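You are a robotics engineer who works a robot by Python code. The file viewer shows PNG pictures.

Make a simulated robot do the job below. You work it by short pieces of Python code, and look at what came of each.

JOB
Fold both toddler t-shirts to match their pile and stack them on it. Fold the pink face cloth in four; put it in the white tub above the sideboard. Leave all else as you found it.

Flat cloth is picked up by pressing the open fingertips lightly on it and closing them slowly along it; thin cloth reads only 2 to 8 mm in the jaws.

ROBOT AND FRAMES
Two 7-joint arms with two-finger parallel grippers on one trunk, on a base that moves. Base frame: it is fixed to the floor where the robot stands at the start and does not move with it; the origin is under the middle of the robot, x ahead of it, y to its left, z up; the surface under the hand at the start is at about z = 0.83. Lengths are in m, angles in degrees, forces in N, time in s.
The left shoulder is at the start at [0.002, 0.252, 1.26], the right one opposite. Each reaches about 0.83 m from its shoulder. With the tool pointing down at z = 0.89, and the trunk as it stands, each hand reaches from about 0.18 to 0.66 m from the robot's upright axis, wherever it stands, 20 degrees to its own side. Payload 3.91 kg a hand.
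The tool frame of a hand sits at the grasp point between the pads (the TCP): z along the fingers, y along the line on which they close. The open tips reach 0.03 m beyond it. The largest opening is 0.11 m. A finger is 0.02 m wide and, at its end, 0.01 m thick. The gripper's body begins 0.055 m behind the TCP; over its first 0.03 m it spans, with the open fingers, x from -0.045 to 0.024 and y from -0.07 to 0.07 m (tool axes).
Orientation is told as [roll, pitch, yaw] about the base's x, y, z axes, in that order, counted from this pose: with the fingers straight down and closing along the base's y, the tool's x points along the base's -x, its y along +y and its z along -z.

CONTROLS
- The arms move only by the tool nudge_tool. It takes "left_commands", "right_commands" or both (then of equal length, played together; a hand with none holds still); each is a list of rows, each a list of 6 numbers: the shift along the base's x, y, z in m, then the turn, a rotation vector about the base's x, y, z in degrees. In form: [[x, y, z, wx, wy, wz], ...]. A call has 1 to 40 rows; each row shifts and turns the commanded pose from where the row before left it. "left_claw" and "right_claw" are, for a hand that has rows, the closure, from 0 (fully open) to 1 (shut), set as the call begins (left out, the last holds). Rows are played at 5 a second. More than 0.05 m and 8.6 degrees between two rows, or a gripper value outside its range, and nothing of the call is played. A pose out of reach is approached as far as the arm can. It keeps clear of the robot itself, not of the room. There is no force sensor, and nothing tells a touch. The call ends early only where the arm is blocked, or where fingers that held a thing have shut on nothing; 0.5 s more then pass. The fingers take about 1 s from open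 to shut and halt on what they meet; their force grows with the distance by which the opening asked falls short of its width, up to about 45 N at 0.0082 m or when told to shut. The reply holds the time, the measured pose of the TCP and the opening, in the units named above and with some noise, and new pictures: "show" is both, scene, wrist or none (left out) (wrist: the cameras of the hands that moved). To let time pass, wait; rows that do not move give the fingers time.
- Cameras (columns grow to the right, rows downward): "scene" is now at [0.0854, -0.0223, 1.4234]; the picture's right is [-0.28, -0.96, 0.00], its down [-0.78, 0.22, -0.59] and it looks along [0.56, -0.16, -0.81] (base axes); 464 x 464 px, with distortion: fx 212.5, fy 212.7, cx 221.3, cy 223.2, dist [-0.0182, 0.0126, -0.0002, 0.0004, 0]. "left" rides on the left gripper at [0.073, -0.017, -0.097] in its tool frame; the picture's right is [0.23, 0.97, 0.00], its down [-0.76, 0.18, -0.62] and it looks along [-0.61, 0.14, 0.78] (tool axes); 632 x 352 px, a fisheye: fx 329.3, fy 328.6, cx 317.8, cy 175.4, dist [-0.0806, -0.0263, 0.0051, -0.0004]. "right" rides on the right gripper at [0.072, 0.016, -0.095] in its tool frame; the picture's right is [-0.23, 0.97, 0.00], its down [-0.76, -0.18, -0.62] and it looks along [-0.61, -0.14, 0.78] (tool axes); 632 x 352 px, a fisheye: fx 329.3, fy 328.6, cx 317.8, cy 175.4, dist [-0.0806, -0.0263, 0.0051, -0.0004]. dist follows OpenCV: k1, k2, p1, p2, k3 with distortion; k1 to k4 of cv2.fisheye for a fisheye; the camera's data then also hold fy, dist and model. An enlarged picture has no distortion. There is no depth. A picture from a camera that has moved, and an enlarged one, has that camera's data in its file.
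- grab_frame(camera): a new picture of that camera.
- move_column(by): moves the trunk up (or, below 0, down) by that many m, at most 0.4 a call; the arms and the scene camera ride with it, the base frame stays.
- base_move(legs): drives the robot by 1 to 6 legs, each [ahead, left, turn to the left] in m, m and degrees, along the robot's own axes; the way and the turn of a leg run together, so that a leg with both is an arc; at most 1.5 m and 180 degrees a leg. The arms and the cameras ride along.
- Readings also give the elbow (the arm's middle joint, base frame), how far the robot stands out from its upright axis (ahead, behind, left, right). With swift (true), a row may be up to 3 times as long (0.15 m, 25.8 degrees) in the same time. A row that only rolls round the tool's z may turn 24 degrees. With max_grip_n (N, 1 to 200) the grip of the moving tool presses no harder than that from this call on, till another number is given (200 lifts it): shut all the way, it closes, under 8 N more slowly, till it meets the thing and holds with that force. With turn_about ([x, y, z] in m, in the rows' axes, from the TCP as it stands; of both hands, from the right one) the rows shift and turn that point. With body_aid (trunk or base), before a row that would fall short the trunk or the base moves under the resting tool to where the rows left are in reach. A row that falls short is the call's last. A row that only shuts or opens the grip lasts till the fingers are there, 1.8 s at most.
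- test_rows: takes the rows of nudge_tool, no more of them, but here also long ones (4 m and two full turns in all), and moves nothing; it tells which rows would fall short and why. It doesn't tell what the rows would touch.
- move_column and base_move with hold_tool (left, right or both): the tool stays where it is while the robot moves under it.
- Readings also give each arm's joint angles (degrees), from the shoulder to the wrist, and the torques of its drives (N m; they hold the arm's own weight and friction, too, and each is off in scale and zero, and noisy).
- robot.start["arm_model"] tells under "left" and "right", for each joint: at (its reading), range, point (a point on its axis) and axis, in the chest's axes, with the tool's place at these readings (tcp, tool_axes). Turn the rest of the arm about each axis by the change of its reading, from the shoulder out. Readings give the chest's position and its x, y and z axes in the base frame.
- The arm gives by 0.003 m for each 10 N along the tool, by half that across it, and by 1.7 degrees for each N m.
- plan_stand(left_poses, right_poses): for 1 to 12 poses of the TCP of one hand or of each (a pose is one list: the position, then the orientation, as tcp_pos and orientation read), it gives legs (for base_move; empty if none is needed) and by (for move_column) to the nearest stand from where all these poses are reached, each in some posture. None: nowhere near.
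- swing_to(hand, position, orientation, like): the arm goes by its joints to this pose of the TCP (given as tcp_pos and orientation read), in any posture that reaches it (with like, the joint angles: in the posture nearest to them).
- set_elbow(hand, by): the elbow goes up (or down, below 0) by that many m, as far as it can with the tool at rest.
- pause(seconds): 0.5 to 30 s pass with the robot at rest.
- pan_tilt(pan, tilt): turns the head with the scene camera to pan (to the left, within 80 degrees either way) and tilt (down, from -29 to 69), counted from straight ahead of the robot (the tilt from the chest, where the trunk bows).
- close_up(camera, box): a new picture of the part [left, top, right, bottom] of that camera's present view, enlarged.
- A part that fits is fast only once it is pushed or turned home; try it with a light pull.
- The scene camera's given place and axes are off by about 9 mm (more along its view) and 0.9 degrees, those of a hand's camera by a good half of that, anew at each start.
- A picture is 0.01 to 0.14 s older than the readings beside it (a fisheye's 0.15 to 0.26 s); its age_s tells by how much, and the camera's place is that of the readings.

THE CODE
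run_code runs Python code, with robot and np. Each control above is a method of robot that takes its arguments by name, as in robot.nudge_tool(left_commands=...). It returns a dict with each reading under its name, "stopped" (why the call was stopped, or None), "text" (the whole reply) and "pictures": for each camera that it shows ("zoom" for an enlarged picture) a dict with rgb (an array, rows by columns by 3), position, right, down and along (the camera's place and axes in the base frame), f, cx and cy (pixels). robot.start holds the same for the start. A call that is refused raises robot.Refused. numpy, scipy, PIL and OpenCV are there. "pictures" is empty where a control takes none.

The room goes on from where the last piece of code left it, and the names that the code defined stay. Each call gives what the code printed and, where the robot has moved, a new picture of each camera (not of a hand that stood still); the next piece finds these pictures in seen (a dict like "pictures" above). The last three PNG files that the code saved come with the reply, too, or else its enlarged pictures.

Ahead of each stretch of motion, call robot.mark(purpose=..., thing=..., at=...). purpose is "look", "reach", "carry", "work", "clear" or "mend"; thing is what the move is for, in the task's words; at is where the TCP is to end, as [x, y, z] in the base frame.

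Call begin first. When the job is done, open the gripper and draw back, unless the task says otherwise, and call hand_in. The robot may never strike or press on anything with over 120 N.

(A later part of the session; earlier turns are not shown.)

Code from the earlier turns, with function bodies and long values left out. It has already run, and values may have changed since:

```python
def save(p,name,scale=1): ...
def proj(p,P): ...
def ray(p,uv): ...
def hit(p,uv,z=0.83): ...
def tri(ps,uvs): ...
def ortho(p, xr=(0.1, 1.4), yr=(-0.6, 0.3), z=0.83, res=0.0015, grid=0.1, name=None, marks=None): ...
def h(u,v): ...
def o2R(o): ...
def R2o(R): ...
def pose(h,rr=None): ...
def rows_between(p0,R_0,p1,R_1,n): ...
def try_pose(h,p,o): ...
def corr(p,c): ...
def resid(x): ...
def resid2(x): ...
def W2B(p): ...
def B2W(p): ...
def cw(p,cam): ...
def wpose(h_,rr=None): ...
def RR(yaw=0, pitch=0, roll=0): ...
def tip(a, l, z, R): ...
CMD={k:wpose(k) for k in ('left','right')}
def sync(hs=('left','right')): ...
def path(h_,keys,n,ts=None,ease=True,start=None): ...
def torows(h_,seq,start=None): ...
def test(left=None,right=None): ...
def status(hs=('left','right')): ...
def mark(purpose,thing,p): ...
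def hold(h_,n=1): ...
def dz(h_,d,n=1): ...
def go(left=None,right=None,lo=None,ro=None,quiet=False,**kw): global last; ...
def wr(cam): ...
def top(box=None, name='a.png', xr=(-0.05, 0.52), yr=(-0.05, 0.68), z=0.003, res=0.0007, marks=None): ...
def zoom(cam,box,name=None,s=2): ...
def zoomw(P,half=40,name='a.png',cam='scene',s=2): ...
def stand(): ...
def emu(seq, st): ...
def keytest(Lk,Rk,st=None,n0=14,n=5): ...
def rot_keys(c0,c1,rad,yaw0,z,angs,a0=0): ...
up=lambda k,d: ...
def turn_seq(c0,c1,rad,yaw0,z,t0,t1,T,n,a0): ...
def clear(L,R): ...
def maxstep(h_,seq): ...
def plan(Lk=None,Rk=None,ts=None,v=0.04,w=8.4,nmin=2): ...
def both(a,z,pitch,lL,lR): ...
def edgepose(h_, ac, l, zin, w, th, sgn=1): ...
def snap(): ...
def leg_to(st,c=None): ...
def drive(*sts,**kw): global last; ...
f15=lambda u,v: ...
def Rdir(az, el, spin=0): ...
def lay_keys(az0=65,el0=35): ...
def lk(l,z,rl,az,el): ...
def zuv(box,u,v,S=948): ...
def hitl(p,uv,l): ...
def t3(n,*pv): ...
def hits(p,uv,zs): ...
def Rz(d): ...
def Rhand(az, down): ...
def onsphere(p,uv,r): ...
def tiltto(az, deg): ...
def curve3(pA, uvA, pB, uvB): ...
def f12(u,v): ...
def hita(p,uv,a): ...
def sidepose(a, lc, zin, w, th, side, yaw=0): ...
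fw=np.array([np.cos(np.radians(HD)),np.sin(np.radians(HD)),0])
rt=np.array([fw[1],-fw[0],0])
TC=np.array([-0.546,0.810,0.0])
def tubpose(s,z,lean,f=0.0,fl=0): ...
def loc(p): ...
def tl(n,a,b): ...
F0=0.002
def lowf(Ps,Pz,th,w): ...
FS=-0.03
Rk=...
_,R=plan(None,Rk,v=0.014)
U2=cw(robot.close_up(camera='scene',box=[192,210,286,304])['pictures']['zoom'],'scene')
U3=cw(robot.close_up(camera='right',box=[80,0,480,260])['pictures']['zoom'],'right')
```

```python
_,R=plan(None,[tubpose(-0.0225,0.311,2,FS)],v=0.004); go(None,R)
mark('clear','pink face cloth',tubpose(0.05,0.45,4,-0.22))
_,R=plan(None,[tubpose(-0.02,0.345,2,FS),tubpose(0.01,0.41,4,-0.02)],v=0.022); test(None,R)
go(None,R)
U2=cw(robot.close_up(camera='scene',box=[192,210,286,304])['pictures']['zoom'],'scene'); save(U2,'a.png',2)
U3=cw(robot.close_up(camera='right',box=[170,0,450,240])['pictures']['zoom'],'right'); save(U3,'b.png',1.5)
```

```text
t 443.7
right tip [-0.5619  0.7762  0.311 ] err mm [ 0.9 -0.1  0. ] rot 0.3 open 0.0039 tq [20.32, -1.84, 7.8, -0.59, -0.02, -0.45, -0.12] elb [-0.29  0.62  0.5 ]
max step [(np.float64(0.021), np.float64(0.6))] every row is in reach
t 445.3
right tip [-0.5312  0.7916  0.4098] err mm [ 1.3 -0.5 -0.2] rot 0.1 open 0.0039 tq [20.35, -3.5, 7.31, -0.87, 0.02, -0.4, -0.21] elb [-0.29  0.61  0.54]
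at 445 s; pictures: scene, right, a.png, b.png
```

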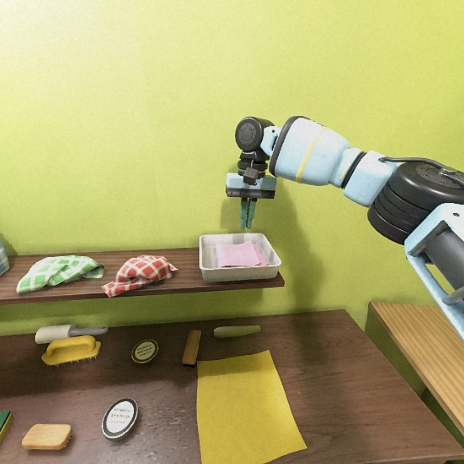

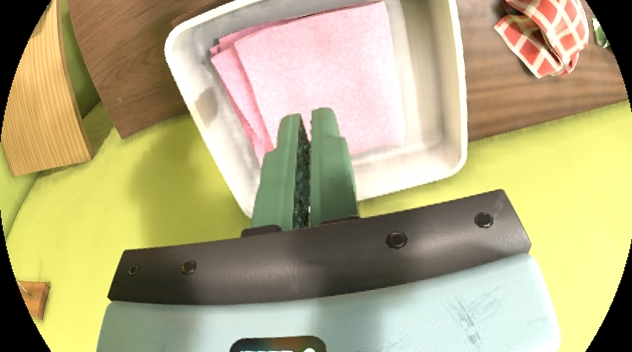

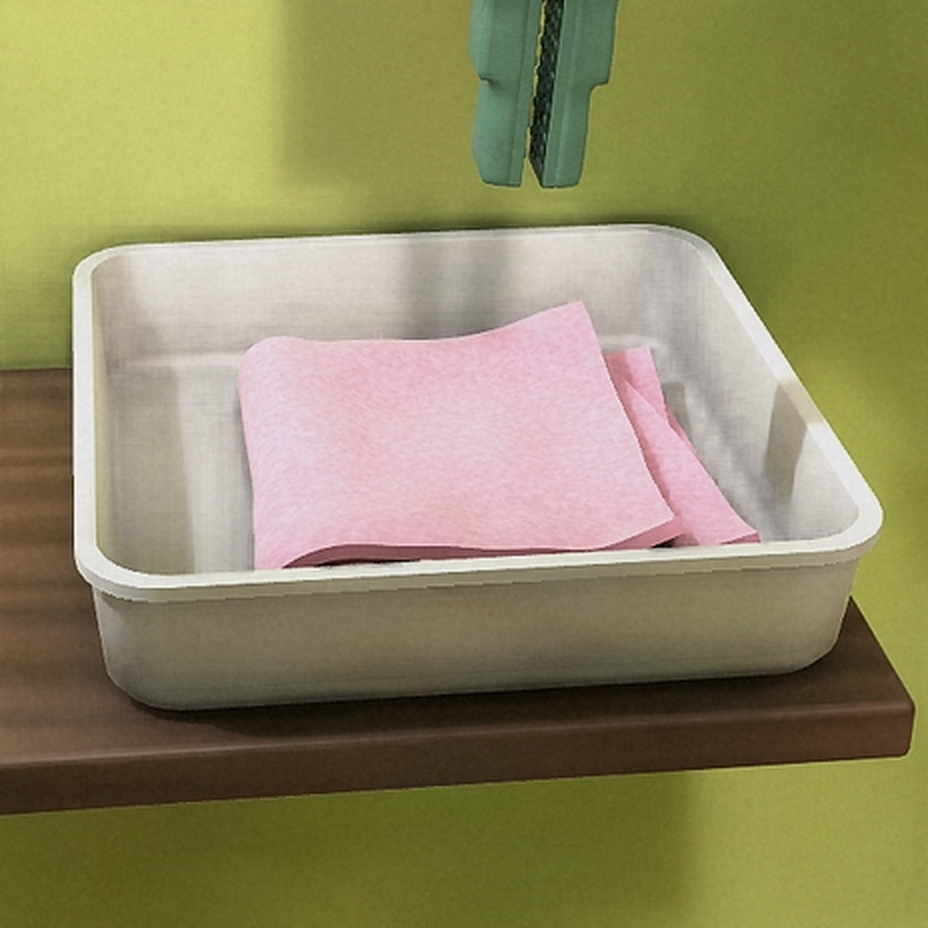

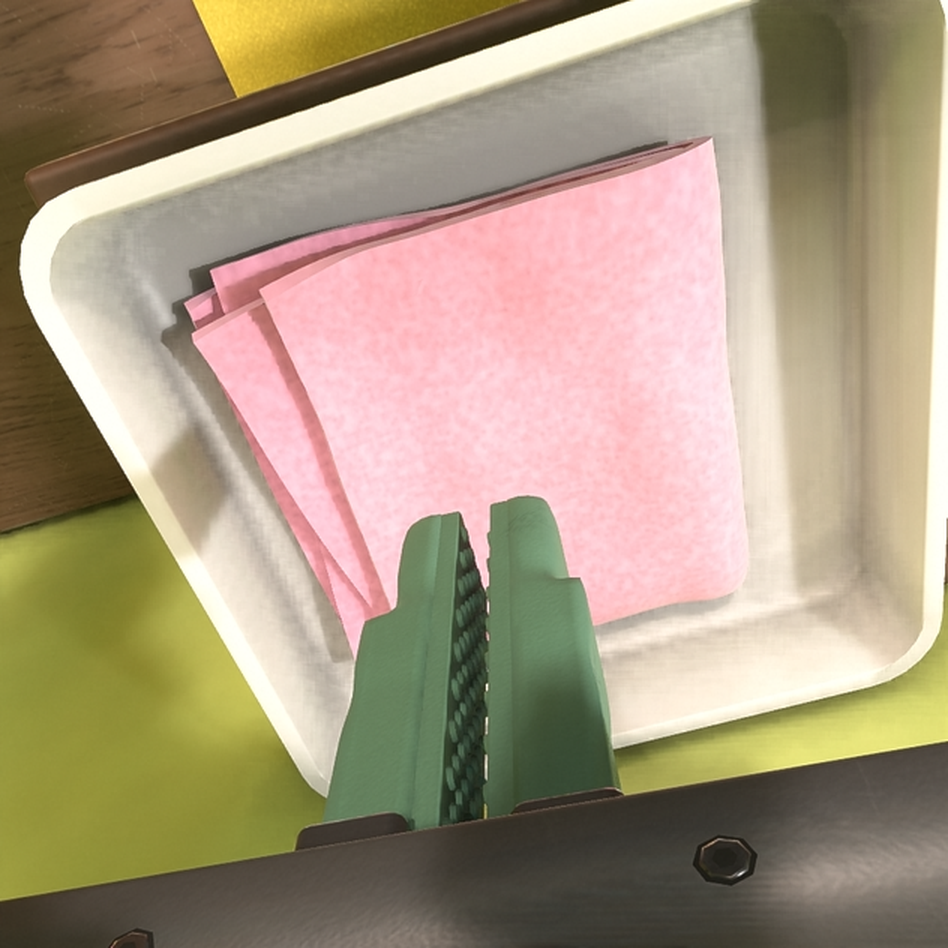

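```python
Rk=[tubpose(0.04,0.44,4,-0.12),tip(*(TC+0.08*rt-0.27*fw+np.array([0,0,0.42])),Rz(112)@RR(0,0,4))]
_,R=plan(None,Rk,v=0.035); test(None,R)
mark('clear','pink face cloth',Rk[-1])
go(hold('left',len(R)),R,lo=0.10,ro=0.10)
U2=cw(robot.close_up(camera='scene',box=[192,210,286,304])['pictures']['zoom'],'scene'); save(U2,'a.png',2)
robot.mark(purpose='look',thing='pile of t-shirts',at=[float(x) for x in W2B(CMD['right'][0])])
last=robot.pan_tilt(pan=-72,tilt=32); sync()
V=cw(last['pictures']['scene'],'scene')
uv=np.array(proj(V,np.array([[0.12,0.52,0.05]]))).reshape(-1)[:2]; print(uv)
V2=cw(robot.close_up(camera='scene',box=[int(uv[0]-50),int(uv[1]-50),int(uv[0]+50),int(uv[1]+50)])['pictures']['zoom'],'scene'); save(V2,'b.png',2)
```

```text
max step [(np.float64(0.033), np.float64(2.2))] every row is in reach
t 448.2
left tip [-0.8724  0.328   0.3051] err mm [ 0.6 -0.4 -0.1] rot 0.0 open 0.0996 tq [13.68, 0.97, 6.04, -2.18, -0.02, 0.13, 0.06] elb [-1.07  0.12  0.41]
right tip [-0.4166  0.5595  0.4196] err mm [ 1.5  0.5 -0.4] rot 0.3 open 0.1005 tq [10.81, -6.1, 6.46, -2.76, 0.07, -0.27, -0.28] elb [-0.12  0.56  0.52]
[282.1659 265.442 ]
at 450 s; pictures: scene, right, left, a.png, b.png
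```

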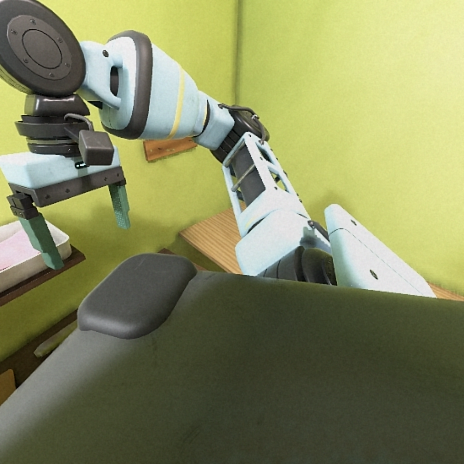

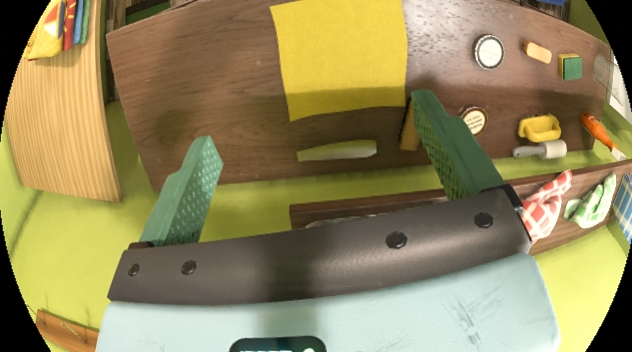

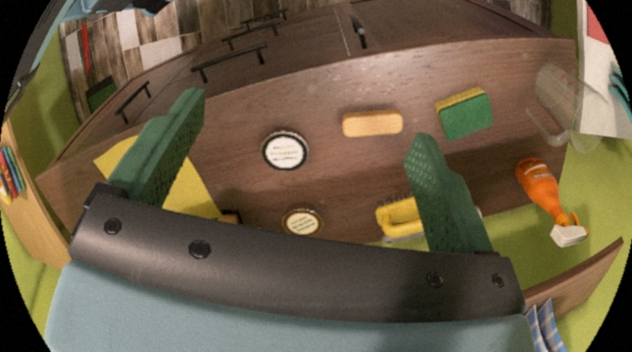

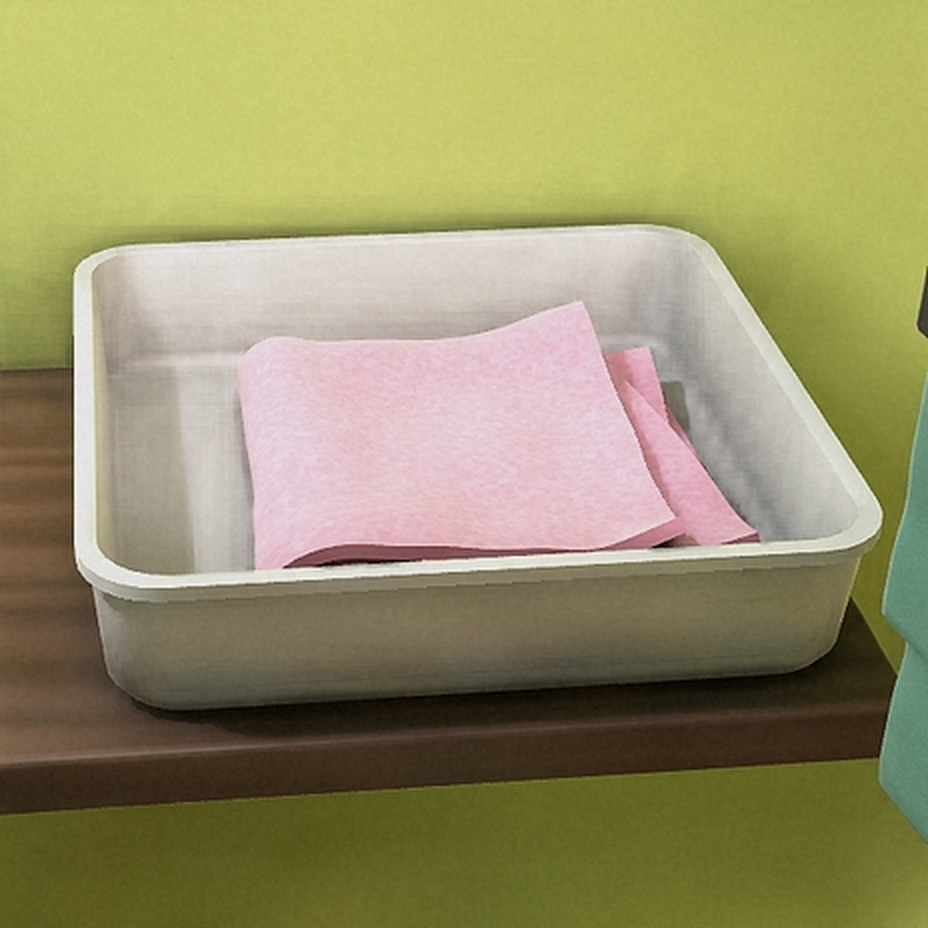

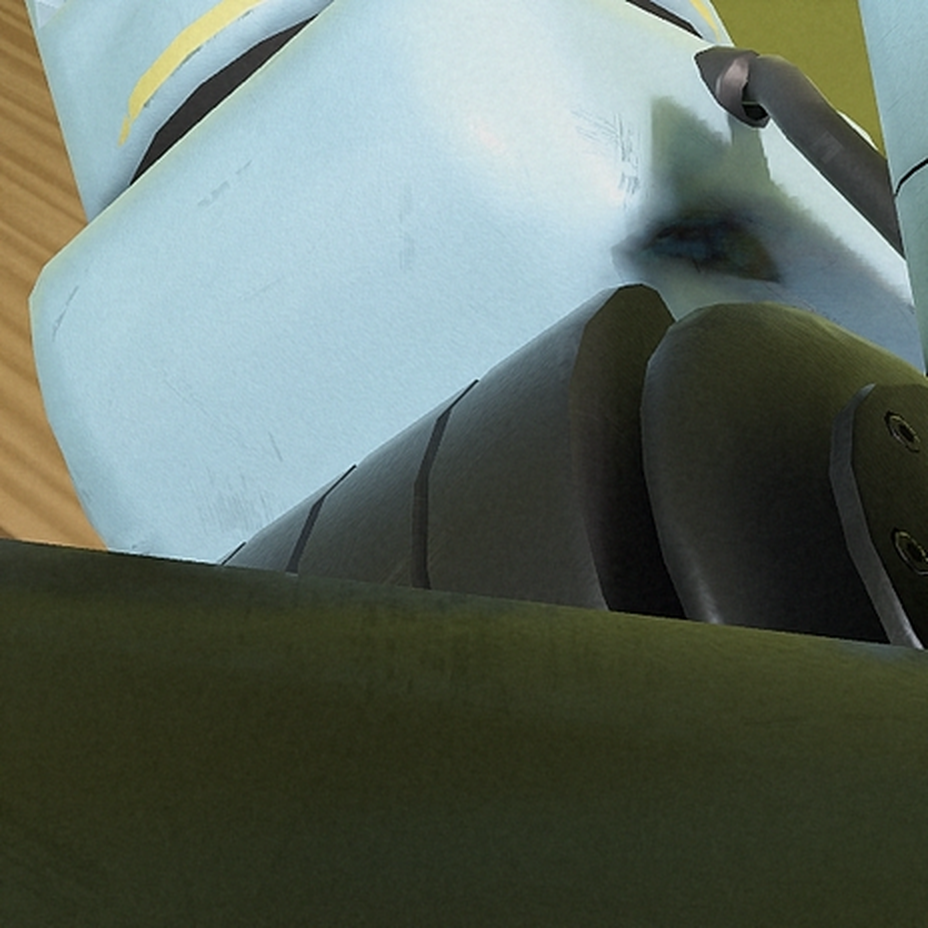

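```python
zoom('right',[20,0,110,80],'a.png',1.5)
```

```text
at 450 s; pictures: a.png
```

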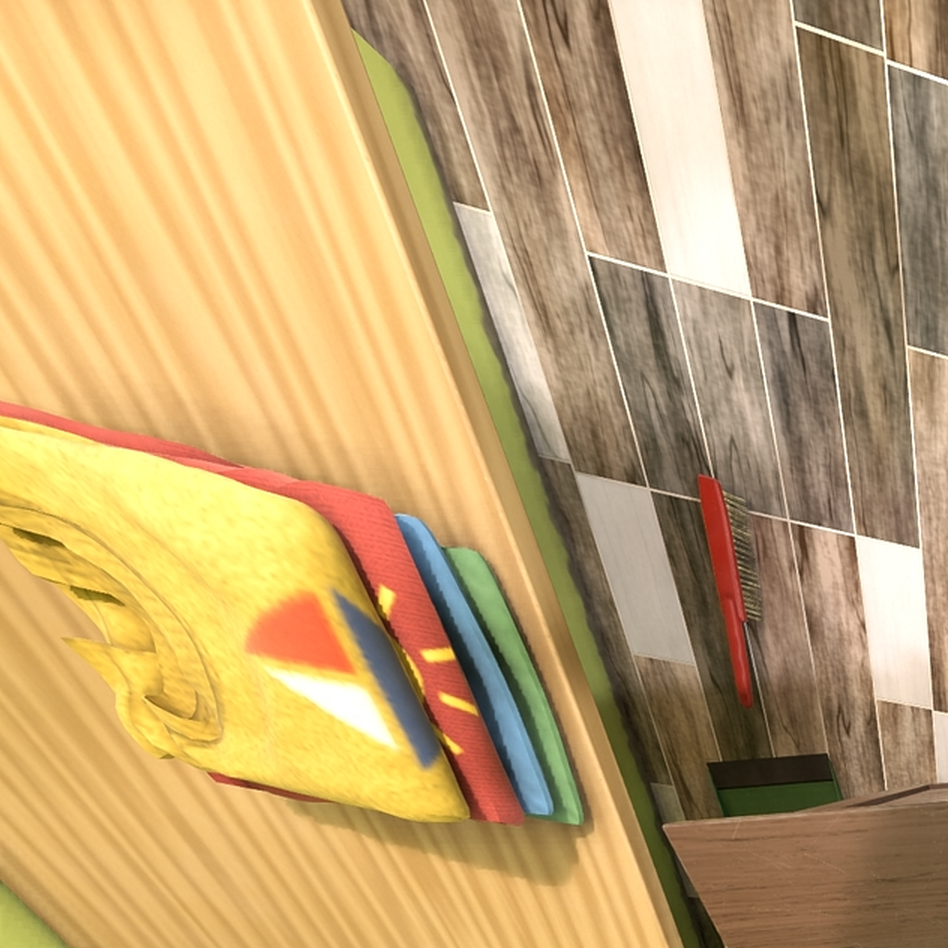

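Request:
hand_in()

```text
Handed in.
```

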